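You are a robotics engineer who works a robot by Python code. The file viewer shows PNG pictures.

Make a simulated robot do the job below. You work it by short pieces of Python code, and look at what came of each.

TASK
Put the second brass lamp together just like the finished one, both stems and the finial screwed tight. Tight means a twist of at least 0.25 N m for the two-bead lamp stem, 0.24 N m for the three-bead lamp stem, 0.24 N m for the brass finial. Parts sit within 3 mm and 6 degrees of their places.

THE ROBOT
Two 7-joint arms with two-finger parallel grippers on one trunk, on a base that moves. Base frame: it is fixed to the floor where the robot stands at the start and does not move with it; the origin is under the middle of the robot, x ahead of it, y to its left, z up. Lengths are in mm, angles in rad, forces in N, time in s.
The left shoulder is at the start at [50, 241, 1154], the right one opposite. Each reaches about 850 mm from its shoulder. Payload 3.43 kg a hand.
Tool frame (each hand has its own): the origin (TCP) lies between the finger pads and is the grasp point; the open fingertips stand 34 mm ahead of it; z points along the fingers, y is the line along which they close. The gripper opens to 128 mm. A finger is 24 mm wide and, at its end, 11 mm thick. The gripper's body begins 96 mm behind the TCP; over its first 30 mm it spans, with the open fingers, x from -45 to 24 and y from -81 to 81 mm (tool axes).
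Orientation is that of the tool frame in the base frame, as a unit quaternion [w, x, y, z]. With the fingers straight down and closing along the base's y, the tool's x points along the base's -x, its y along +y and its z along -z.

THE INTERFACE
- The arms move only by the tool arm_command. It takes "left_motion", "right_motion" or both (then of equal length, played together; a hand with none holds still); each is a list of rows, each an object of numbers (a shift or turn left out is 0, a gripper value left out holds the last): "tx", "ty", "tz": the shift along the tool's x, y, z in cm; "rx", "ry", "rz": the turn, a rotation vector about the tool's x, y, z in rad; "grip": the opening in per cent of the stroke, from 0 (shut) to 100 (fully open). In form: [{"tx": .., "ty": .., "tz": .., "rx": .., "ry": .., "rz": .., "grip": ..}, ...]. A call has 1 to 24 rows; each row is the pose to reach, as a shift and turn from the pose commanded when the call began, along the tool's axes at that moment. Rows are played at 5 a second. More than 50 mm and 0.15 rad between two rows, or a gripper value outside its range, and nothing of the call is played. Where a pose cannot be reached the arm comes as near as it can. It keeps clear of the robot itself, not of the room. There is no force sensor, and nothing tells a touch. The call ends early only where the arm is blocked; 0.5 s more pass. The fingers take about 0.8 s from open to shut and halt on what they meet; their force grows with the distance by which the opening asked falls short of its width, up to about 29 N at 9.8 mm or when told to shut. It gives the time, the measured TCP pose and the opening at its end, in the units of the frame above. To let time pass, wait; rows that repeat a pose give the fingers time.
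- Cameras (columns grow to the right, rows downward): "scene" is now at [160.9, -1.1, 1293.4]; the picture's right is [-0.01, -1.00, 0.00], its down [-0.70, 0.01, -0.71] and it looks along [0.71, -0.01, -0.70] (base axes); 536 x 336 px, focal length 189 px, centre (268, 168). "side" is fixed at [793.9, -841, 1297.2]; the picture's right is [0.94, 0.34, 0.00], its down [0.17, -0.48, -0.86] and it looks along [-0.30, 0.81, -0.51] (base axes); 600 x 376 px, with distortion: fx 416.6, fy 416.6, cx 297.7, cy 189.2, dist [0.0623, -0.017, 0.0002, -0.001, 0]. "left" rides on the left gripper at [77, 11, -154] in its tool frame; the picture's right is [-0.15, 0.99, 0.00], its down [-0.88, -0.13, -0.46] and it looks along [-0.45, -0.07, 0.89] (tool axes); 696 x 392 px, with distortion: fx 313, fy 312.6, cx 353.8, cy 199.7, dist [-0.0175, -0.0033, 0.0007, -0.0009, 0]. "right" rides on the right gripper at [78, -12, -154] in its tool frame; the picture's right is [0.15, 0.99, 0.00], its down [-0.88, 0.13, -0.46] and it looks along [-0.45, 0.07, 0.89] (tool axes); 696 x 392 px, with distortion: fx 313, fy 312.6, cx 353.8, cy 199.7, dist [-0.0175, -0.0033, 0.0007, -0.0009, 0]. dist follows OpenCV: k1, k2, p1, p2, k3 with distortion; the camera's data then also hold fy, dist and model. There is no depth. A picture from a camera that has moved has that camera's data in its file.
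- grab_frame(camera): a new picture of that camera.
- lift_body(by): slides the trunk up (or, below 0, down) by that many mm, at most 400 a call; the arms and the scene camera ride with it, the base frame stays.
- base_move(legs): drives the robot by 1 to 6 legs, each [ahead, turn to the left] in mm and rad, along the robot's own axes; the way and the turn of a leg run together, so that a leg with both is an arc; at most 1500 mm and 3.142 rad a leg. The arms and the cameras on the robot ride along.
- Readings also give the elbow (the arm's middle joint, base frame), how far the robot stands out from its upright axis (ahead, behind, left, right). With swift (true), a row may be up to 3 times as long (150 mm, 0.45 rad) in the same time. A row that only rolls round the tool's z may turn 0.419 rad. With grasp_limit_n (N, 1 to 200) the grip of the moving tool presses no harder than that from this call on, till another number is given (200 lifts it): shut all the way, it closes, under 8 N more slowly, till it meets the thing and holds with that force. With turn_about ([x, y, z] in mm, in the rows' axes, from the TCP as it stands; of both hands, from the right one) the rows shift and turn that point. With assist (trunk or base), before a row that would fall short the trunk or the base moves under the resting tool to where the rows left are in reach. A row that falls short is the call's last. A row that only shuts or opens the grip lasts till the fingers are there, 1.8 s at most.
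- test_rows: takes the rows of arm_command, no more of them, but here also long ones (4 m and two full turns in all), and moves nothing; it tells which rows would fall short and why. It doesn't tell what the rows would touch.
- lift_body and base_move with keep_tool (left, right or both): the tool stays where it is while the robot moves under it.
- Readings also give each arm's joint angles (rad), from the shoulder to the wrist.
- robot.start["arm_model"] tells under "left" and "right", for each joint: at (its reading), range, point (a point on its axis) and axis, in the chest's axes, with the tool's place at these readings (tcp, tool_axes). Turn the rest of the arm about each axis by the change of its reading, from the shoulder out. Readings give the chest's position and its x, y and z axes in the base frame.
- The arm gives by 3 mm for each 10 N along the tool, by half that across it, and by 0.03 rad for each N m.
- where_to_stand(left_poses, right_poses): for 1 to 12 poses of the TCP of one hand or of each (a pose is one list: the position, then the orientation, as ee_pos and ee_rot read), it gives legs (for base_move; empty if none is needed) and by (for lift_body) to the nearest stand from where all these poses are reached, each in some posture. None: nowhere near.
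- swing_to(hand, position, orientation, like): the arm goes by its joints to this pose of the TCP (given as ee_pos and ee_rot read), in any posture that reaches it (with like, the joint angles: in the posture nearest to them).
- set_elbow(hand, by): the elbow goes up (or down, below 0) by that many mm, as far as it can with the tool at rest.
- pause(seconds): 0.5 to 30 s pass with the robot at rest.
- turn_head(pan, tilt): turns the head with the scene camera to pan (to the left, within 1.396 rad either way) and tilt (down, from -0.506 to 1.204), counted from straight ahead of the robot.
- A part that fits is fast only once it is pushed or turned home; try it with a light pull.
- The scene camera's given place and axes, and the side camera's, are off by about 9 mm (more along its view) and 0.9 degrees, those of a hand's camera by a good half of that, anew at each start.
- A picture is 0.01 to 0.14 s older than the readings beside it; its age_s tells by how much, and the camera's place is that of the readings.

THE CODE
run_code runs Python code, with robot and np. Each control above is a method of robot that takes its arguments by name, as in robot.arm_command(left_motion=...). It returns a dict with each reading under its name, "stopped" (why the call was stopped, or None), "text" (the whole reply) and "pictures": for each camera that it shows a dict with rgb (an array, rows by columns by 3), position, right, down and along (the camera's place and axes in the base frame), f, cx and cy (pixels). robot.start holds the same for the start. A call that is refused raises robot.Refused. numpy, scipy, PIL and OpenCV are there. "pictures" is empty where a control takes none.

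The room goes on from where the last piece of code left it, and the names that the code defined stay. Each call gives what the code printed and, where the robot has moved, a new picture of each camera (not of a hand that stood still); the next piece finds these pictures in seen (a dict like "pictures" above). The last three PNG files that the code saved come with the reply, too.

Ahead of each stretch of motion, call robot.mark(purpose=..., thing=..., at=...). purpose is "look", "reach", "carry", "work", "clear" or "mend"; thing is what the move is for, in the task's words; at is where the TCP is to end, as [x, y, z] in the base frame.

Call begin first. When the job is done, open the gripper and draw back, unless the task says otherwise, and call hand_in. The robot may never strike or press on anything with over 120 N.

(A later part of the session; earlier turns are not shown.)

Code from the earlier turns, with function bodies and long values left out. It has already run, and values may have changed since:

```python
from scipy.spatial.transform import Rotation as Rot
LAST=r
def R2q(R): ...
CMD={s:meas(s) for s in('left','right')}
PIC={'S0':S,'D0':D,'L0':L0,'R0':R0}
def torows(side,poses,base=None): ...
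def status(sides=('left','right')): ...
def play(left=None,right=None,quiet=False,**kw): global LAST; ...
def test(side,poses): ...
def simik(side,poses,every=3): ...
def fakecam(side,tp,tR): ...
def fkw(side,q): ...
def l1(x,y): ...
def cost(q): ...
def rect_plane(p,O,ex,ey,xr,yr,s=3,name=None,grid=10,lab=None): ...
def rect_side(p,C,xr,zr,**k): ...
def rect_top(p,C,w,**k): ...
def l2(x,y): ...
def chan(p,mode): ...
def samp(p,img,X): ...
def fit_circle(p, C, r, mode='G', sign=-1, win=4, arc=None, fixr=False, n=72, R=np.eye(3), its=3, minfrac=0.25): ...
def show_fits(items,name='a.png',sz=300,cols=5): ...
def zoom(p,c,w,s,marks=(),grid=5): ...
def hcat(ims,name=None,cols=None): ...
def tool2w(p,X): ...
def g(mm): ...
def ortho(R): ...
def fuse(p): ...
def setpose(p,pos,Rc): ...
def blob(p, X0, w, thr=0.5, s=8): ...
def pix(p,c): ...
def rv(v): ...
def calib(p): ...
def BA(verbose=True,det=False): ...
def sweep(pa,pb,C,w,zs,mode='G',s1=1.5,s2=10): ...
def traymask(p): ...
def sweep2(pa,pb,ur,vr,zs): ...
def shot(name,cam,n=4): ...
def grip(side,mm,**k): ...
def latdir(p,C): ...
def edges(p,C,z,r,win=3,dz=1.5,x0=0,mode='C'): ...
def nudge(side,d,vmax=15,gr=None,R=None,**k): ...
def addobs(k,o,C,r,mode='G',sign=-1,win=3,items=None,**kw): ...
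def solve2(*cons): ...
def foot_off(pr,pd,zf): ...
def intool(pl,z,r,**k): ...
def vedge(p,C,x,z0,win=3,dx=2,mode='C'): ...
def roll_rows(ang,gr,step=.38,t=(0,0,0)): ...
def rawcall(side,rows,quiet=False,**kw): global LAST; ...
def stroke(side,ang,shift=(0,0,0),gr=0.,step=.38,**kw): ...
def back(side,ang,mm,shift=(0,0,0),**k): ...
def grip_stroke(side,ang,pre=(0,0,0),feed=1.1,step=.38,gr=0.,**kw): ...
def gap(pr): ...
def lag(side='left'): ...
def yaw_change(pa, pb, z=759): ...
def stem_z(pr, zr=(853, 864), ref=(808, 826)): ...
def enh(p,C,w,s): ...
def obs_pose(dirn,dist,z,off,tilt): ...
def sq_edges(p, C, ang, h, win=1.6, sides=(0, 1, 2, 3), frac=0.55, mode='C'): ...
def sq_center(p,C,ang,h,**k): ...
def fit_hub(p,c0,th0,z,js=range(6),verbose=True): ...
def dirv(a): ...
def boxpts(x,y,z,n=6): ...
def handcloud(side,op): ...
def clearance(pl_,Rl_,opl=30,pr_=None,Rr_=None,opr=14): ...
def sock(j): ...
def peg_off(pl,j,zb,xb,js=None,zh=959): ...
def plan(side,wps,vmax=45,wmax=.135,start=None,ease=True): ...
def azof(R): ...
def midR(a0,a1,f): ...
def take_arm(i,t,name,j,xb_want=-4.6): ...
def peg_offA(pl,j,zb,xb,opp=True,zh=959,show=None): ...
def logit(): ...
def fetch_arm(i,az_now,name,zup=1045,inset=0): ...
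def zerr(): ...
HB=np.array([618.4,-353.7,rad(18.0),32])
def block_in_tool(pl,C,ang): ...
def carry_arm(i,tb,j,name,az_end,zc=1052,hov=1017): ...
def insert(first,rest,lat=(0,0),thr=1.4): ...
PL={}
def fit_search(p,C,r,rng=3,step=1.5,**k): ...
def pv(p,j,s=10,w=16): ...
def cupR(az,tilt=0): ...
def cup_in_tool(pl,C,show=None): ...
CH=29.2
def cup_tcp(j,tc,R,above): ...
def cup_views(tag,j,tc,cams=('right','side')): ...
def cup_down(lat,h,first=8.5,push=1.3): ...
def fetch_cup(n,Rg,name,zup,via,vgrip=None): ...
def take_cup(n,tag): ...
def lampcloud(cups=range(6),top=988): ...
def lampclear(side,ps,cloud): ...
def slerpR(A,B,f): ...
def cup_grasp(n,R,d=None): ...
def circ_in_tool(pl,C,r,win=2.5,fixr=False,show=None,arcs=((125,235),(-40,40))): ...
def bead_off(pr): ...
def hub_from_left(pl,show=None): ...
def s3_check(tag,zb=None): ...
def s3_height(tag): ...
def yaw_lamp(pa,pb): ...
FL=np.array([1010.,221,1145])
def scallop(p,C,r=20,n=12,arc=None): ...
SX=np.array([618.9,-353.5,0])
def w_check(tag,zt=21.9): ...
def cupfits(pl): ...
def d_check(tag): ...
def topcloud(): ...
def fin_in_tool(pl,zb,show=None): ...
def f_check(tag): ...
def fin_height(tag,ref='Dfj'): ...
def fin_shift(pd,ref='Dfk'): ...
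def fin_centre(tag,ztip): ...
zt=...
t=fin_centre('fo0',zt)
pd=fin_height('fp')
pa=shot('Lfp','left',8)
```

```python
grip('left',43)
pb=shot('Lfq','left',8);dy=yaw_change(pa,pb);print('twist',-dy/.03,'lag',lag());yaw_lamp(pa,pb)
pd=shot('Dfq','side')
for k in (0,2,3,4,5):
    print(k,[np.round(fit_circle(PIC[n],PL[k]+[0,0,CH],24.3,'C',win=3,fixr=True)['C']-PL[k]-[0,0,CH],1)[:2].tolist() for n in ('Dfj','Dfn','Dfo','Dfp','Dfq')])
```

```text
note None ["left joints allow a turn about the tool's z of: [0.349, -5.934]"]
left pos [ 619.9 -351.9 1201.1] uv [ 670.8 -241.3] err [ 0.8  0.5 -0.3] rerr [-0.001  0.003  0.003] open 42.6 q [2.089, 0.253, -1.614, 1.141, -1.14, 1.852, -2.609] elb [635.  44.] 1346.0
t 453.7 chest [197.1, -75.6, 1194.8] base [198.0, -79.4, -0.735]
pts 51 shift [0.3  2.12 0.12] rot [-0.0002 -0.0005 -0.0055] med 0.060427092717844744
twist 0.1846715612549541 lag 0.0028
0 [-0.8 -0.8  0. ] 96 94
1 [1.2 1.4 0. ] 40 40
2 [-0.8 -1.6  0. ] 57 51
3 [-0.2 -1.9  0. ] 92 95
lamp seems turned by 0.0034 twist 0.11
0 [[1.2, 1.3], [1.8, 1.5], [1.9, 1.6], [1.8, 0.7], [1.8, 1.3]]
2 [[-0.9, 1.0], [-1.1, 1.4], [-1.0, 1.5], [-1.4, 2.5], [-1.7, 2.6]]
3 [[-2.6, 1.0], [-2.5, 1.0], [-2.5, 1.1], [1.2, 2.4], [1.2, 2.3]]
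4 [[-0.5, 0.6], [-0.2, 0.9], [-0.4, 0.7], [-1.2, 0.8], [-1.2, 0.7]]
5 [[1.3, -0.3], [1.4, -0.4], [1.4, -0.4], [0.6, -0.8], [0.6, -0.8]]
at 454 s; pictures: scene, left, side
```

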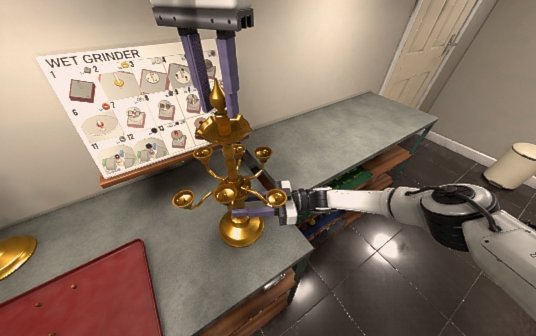

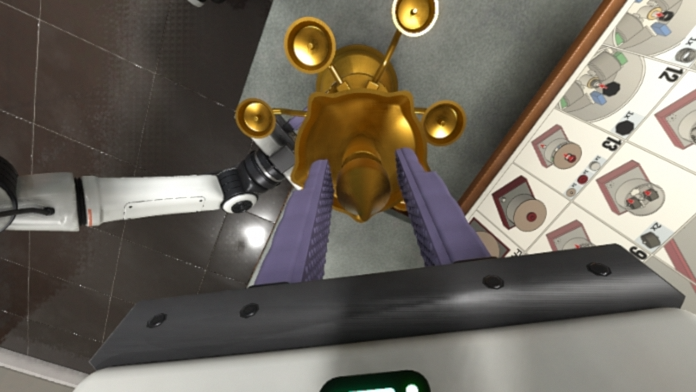

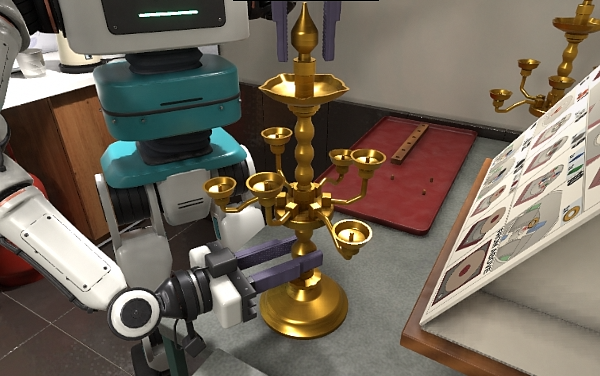

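```python
robot.mark(purpose='work',thing='screw the brass finial tight',at=(SX+[0,0,1201]).tolist())
back('left',1.7,43);print('free lag',lag());t=fin_centre('fr0',1230.0)
pl=PIC['Lfr0'];print(pl['best'][1]@np.r_[t[:2],0])
```

```text
note None ["left joints allow a turn about the tool's z of: [2.094, -4.189]"]
left pos [ 619.7 -352.2 1201.9] uv [ 670.6 -241.6] err [0.6 0.2 0.5] rerr [-0.001  0.002  0.007] open 42.6 q [2.211, 0.237, -1.831, 1.143, -0.963, 1.747, -0.965] elb [619.  48.] 1373.5
right pos [ 606.8 -367.9  873.7] uv [ 660.6 -259.2] err [-0.3 -1.5  0.1] rerr [ 0.002  0.002 -0.008] open 38.9 q [1.197, 0.278, -2.091, 0.913, -2.644, -1.077, -2.37] elb [ 317. -480.] 1075.5
t 455.5 chest [196.2, -76.4, 1194.8] base [198.0, -79.5, -0.735]
free lag 0.0074
tip in tool [  1.7  -1.  -27.9] 47
[-1.  -1.8  0. ]
at 455 s; pictures: scene, left, side
```

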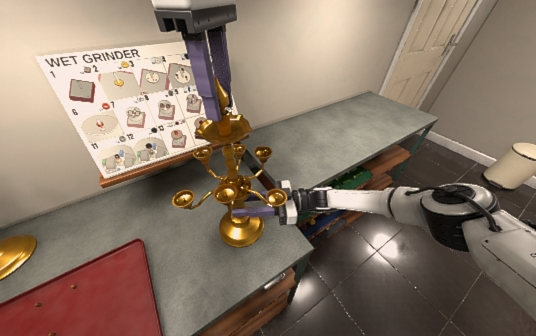

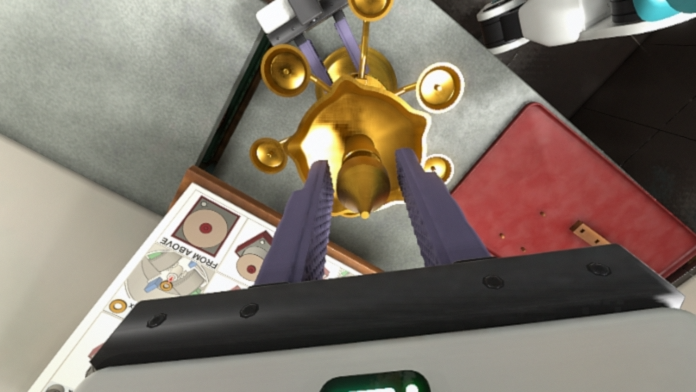

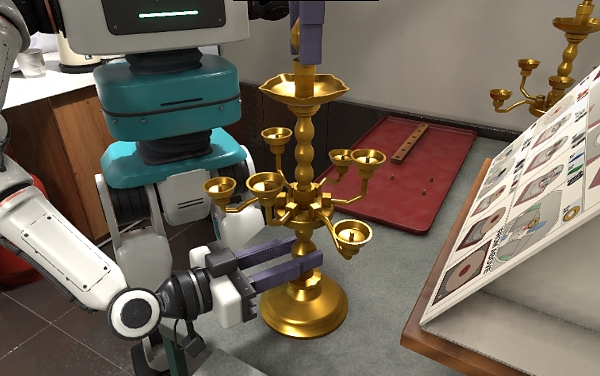

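```python
grip_stroke('left',0.75,pre=(-0.6,-1.1,0),feed=0.,step=.13,grasp_limit_n=200);print('lag',lag(),'right',lag('right'))
pa=shot('Lfs','left',8);print('camera yaw lag',Rot.from_matrix(pa['best'][1]@CMD['left'][1].T).as_rotvec()[2])
pd=shot('Dfs','side')
for k in (0,2,4,5):
    print(k,[np.round(fit_circle(PIC[n],PL[k]+[0,0,CH],24.3,'C',win=3,fixr=True)['C']-PL[k]-[0,0,CH],1)[:2].tolist() for n in ('Dfn','Dfp','Dfq','Dfs')])
```

```text
note None ["left joints allow a turn about the tool's z of: [1.396, -5.061]"]
left pos [ 618.  -353.6 1201.5] uv [ 669.2 -243.3] err [-0.5 -0.1  0.1] rerr [0.001 0.006 0.012] open 31.2 q [2.155, 0.243, -1.735, 1.138, -1.04, 1.792, -1.681] elb [625.  45.] 1361.0
right pos [ 606.7 -367.9  873.7] uv [ 660.5 -259.3] err [-0.4 -1.5  0.1] rerr [ 0.004  0.001 -0.009] open 38.9 q [1.197, 0.279, -2.091, 0.916, -2.642, -1.072, -2.372] elb [ 317. -479.] 1074.3
t 457.9 chest [195.9, -76.4, 1194.5] base [197.9, -79.4, -0.735]
lag 0.0119 right -0.0094
camera yaw lag 0.011396412047870494
0 [[1.8, 1.5], [1.8, 0.7], [1.8, 1.3], [2.0, 0.8]]
2 [[-1.1, 1.4], [-1.4, 2.5], [-1.7, 2.6], [-0.6, 2.0]]
4 [[-0.2, 0.9], [-1.2, 0.8], [-1.2, 0.7], [-1.3, 0.7]]
5 [[1.4, -0.4], [0.6, -0.8], [0.6, -0.8], [0.4, -1.1]]
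at 458 s; pictures: scene, left, side
```

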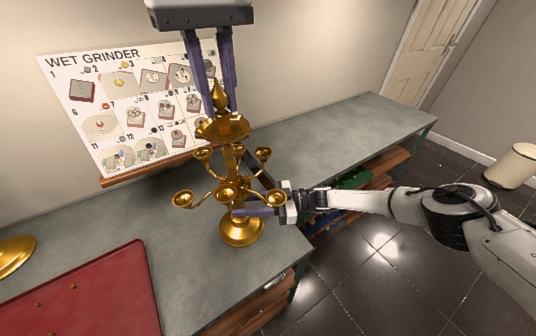

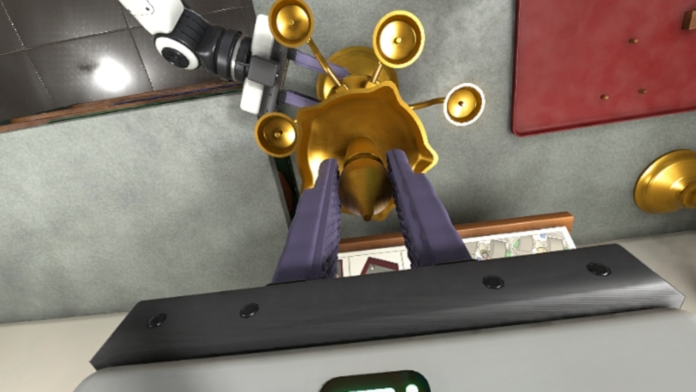

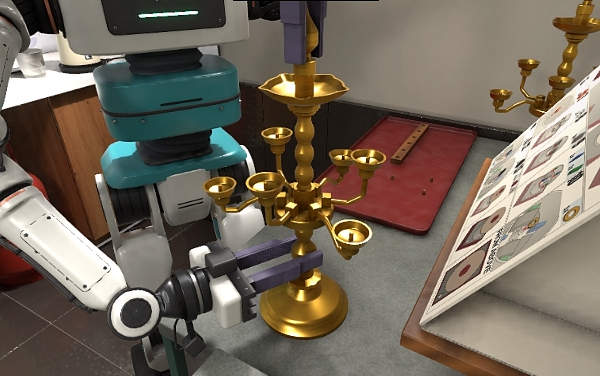

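```python
stroke('left',0.6,step=.13);print('lag',lag(),'right',lag('right'))
pa=shot('Lft','left',8);pra=shot('Rft','right',6);print('camera yaw lag',Rot.from_matrix(pa['best'][1]@CMD['left'][1].T).as_rotvec()[2]);j7=LAST['left_joint angles'][6]
pd=shot('Dft','side');fin_shift(pd)
for k in (0,2,4,5):
    print(k,[np.round(fit_circle(PIC[n],PL[k]+[0,0,CH],24.3,'C',win=3,fixr=True)['C']-PL[k]-[0,0,CH],1)[:2].tolist() for n in ('Dfn','Dfp','Dfs','Dft')])
```

```text
note None ["left joints allow a turn about the tool's z of: [0.698, -5.585]"]
left pos [ 618.5 -353.9 1201.3] uv [ 669.7 -243.5] err [ 0.  -0.4 -0.1] rerr [-0.     0.004  0.01 ] open 30.8 q [2.107, 0.246, -1.644, 1.136, -1.115, 1.84, -2.26] elb [630.  41.] 1348.7
right pos [ 606.7 -367.8  873.7] uv [ 660.5 -259.2] err [-0.4 -1.4  0.1] rerr [ 0.002  0.002 -0.008] open 38.9 q [1.197, 0.281, -2.091, 0.922, -2.642, -1.068, -2.374] elb [ 320. -479.] 1074.3
t 459.3 chest [196.1, -76.7, 1194.5] base [198.0, -79.5, -0.735]
lag 0.0102 right -0.0075
camera yaw lag 0.00948083965655336
finial went -4.1 since the first stroke
0 [[1.8, 1.5], [1.8, 0.7], [2.0, 0.8], [1.5, -0.9]]
2 [[-1.1, 1.4], [-1.4, 2.5], [-0.6, 2.0], [-0.1, 2.1]]
4 [[-0.2, 0.9], [-1.2, 0.8], [-1.3, 0.7], [-1.9, 0.4]]
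5 [[1.4, -0.4], [0.6, -0.8], [0.4, -1.1], [-0.5, -1.1]]
at 459 s; pictures: scene, left, side
```

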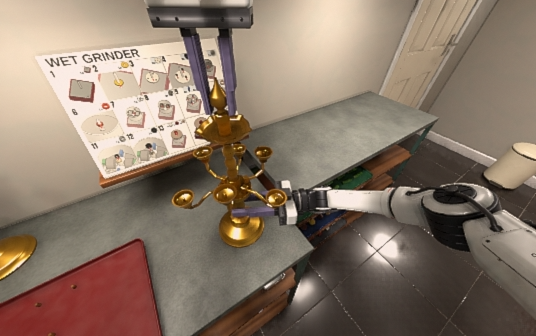

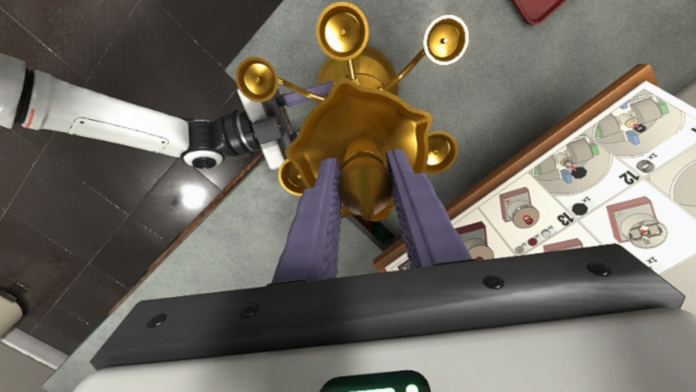

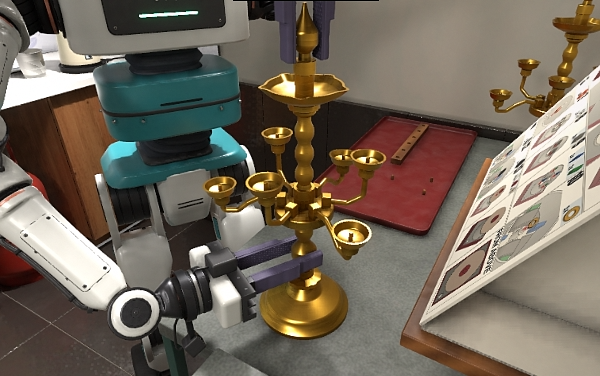

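```python
p0,Rn=CMD['left']
robot.mark(purpose='clear',thing='brass finial',at=p0.tolist())
grip('left',48)
pb=shot('Lfu','left',8);dy=yaw_change(pa,pb);print('twist',-dy/.03,'lag',lag(),'J7',j7,LAST['left_joint angles'][6]);yaw_lamp(pa,pb);status(('right',))
```

```text
note None ["left joints allow a turn about the tool's z of: [0.698, -5.585]"]
left pos [ 618.2 -353.8 1201.4] uv [ 669.4 -243.4] err [-0.3 -0.3  0. ] rerr [ 0.003  0.003 -0.001] open 47.9 q [2.105, 0.246, -1.642, 1.136, -1.115, 1.84, -2.269] elb [630.  41.] 1348.7
t 460.1 chest [196.0, -76.5, 1194.5] base [197.9, -79.4, -0.735]
pts 48 shift [-0.7   0.66  0.24] rot [-0.0007 -0.0009 -0.0087] med 0.06933387760116716
twist 0.29128369832096107 lag -0.0005 J7 -2.26 -2.269
1 [ 1.  -1.8  0. ] 40 44
2 [0.1 2.7 0. ] 125 46
3 [ 1.6 -0.2  0. ] 82 88
lamp seems turned by -0.0044 twist -0.15
right pos [ 606.7 -367.9  873.7] uv [ 660.5 -259.3] err [-0.4 -1.5  0.1] rerr [ 0.002  0.002 -0.008] open 38.9 q [1.197, 0.279, -2.091, 0.92, -2.642, -1.07, -2.374] elb [ 317. -477.] 1076.2
t 460.1 chest [196.0, -76.5, 1194.5] base [197.9, -79.4, -0.735]
at 460 s; pictures: scene, left, side
```

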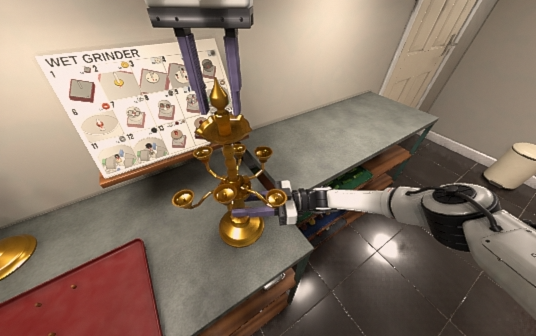

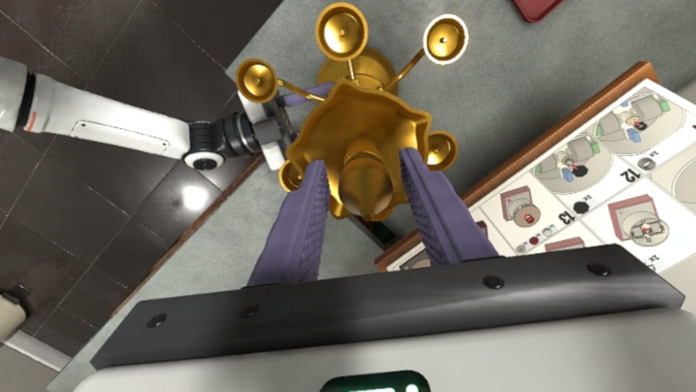

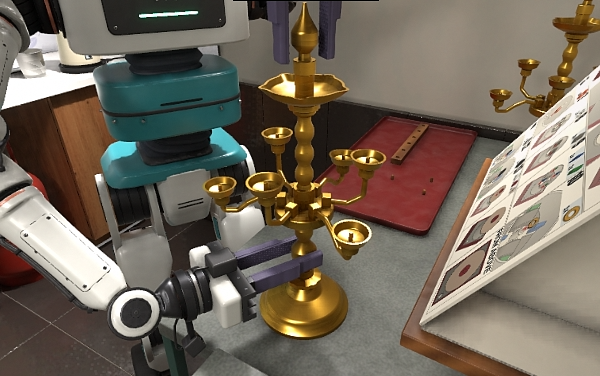

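```python
p0,Rn=CMD['left'];pR,RR_=CMD['right'];zS=RR_[:,2];ex=Rn[:,0]
psL=plan('left',[(p0+50*ex+[0,0,6],None,None,25),(p0+150*ex+[0,30,10],None,g(60),40)])
psR=plan('right',[(pR-60*zS,None,None,25),(pR-130*zS+[0,0,2],None,None,40),(pR-190*zS+[0,0,25],None,None,40)]);psR=[(p,R,g(64)) for p,R,_ in psR]
test('left',psL);test('right',psR)
cl=topcloud();cl=cl[~((np.hypot(cl[:,0]-HB[0],cl[:,1]-HB[1])<21)&((cl[:,2]<935)|(cl[:,2]>1150)))]
cL=lampclear('left',psL,cl);cR=lampclear('right',psR,cl);print(cL,cR,psL[-1][0],psR[-1][0])
if min(cL)>15 and min(cR)>15:
    robot.mark(purpose='clear',thing='finished second lamp',at=psL[-1][0].tolist())
    grip('right',64,quiet=True)
    play(left=psL,right=psR)
```

```text
7 rows; every row is in reach
8 rows; every row is in reach
[30, 31, 33, 45, 74, 98, 108] [25, 41, 43, 50, 50, 54, 67, 74] [ 513.6 -216.3 1211.4] [ 490.2 -516.   905.2]
note None ["right joints allow a turn about the tool's z of: [5.411, -0.698]"]
note None ["left joints allow a turn about the tool's z of: [1.222, -5.411]", "right joints allow a turn about the tool's z of: [5.411, -0.698]"]
left pos [ 513.7 -216.3 1211.6] uv [ 543.  -125.7] err [0.1 0.  0.2] rerr [0.    0.    0.001] open 59.7 q [2.278, 0.567, -1.536, 1.857, -0.871, 1.777, -1.827] elb [635. 149.] 1371.0
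right pos [ 489.2 -516.6  902.5] uv [ 570.  -425.8] err [-1.  -0.6 -2.7] rerr [ 0.001  0.003 -0.002] open 63.9 q [1.267, 0.583, -2.147, 0.857, -2.74, -1.433, -2.29] elb [ 248. -539.] 1105.4
t 463.0 chest [196.1, -76.7, 1195.3] base [197.9, -79.5, -0.735]
at 463 s; pictures: scene, right, left, side
```

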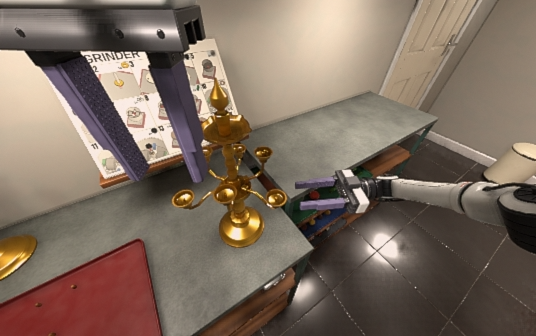

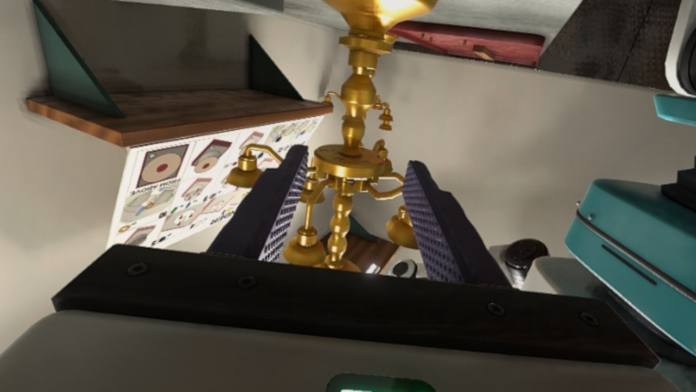

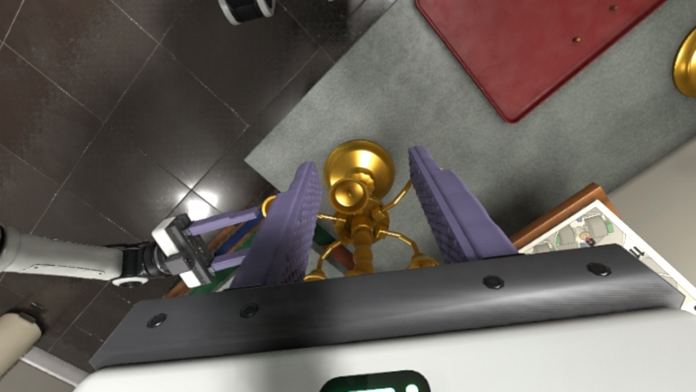

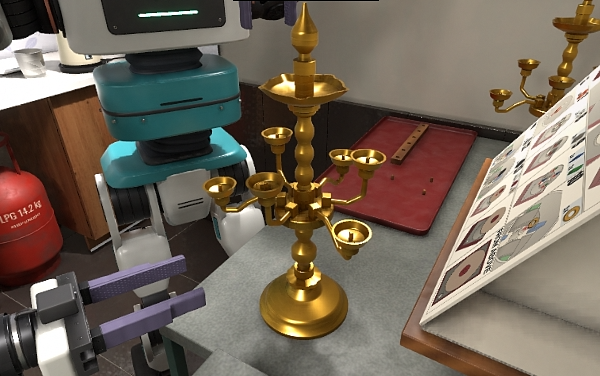

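```python
pd=shot('Dend','side',8);pr=shot('Rend','right',8);pl=shot('Lend','left',8)
hcat([rect_side(pd,SX,(-150,150),(730,1240),s=2,grid=20),rect_side(pr,SX,(-150,150),(730,1240),s=2,grid=20),rect_side(PIC['L2'],FL,(-150,150),(730,1240),s=2,grid=20)],'a.png')
hcat([rect_side(pd,PL[k],(-32,32),(PL[k][2]-20,PL[k][2]+50),s=4,grid=10) for k in range(6)],'b.png')
hcat([rect_side(pr,PL[k],(-32,32),(PL[k][2]-20,PL[k][2]+50),s=6,grid=10) for k in (0,2,5)],'c.png')
a=PIC['D0']['rgb'];b=pd['rgb'];print('finished lamp region diff',np.abs(a[0:120,485:600].astype(float)-b[0:120,485:600]).mean().round(2))
```

```text
finished lamp region diff 1.3
at 463 s; pictures: a.png, b.png, c.png
```

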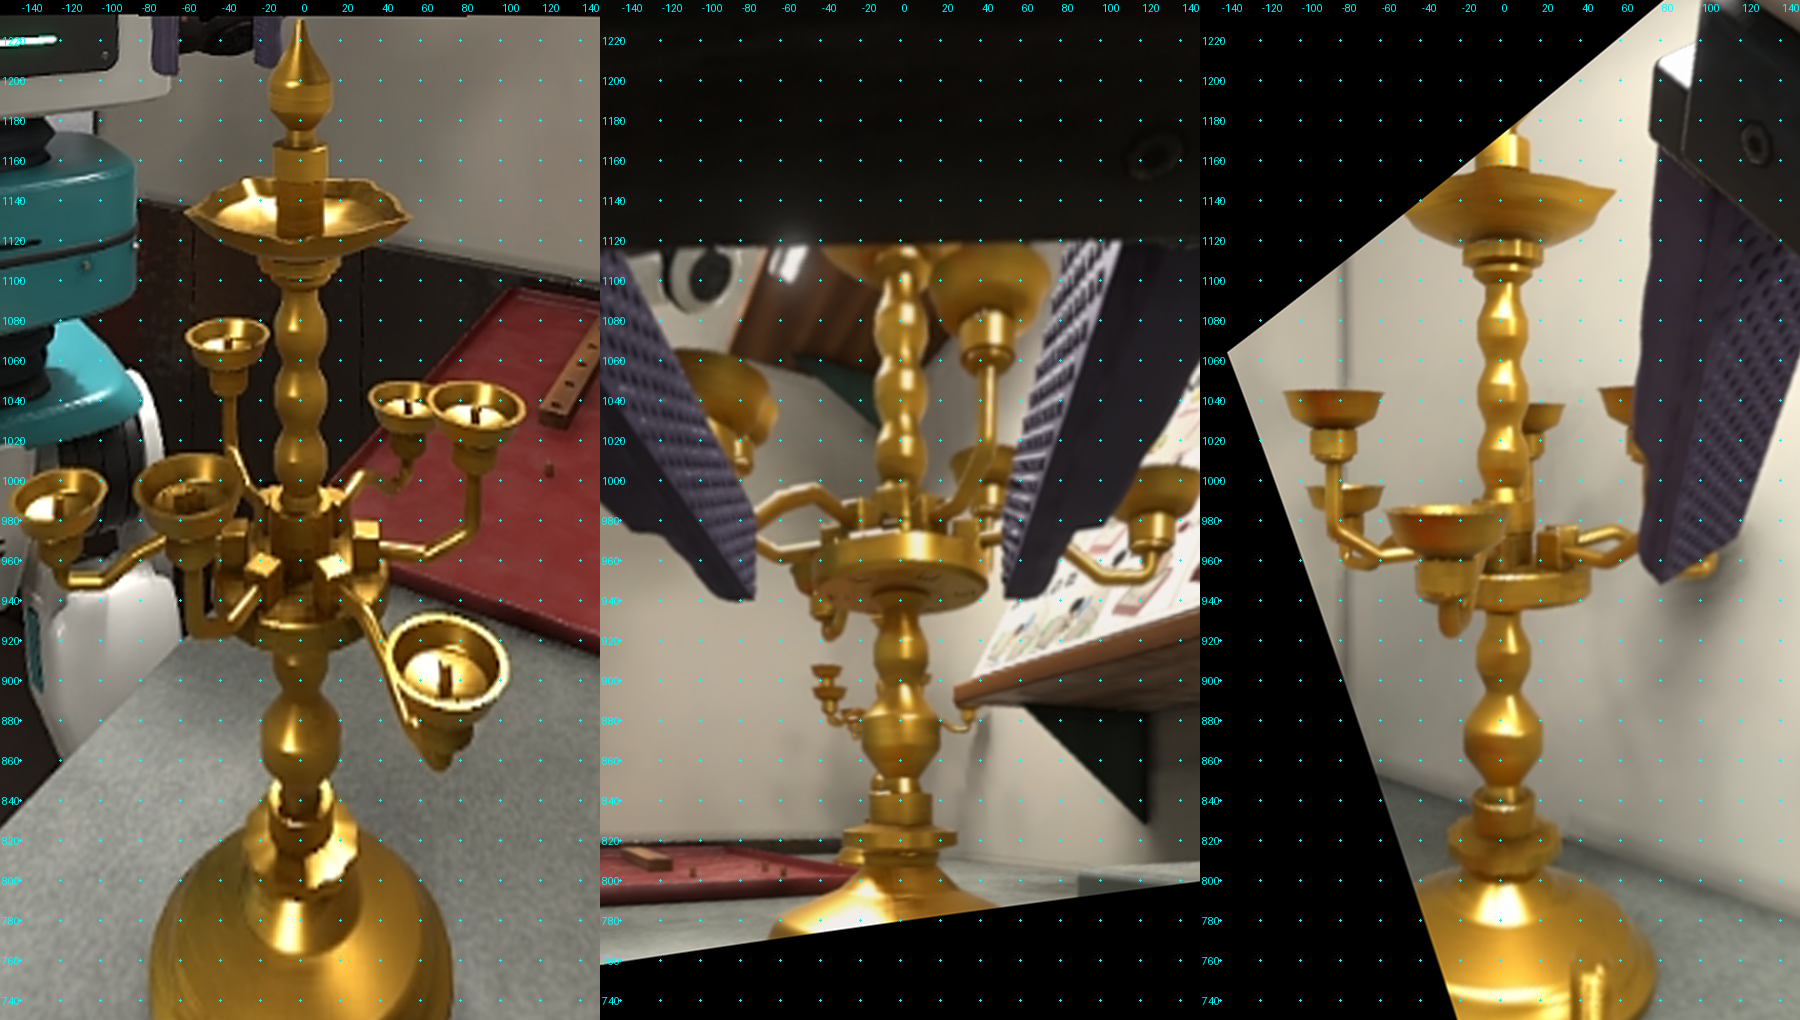

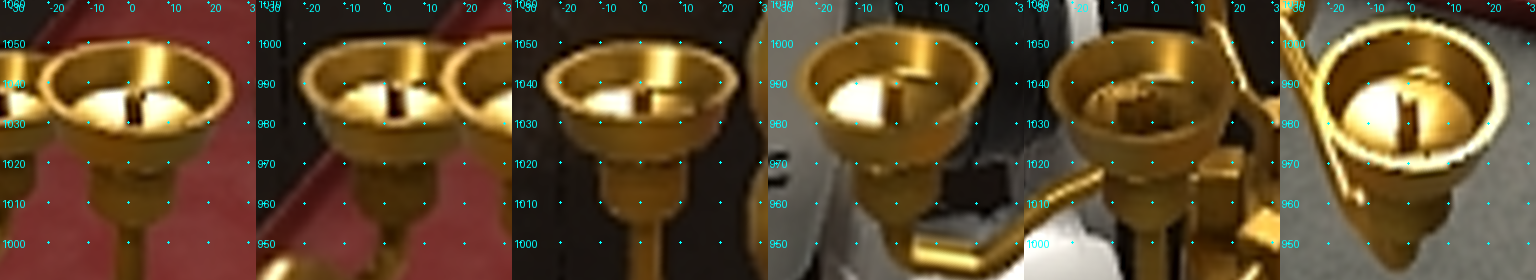

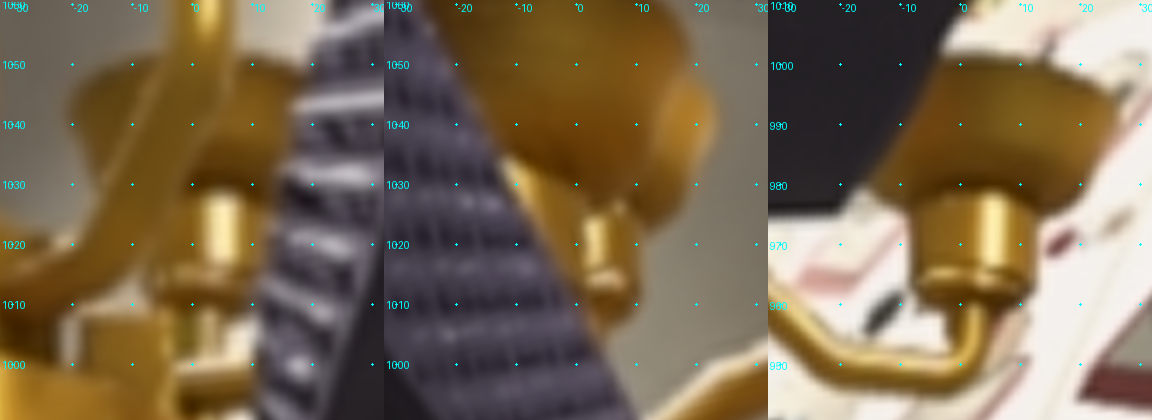

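Request:
hand_in()

```text
Handed in.
```

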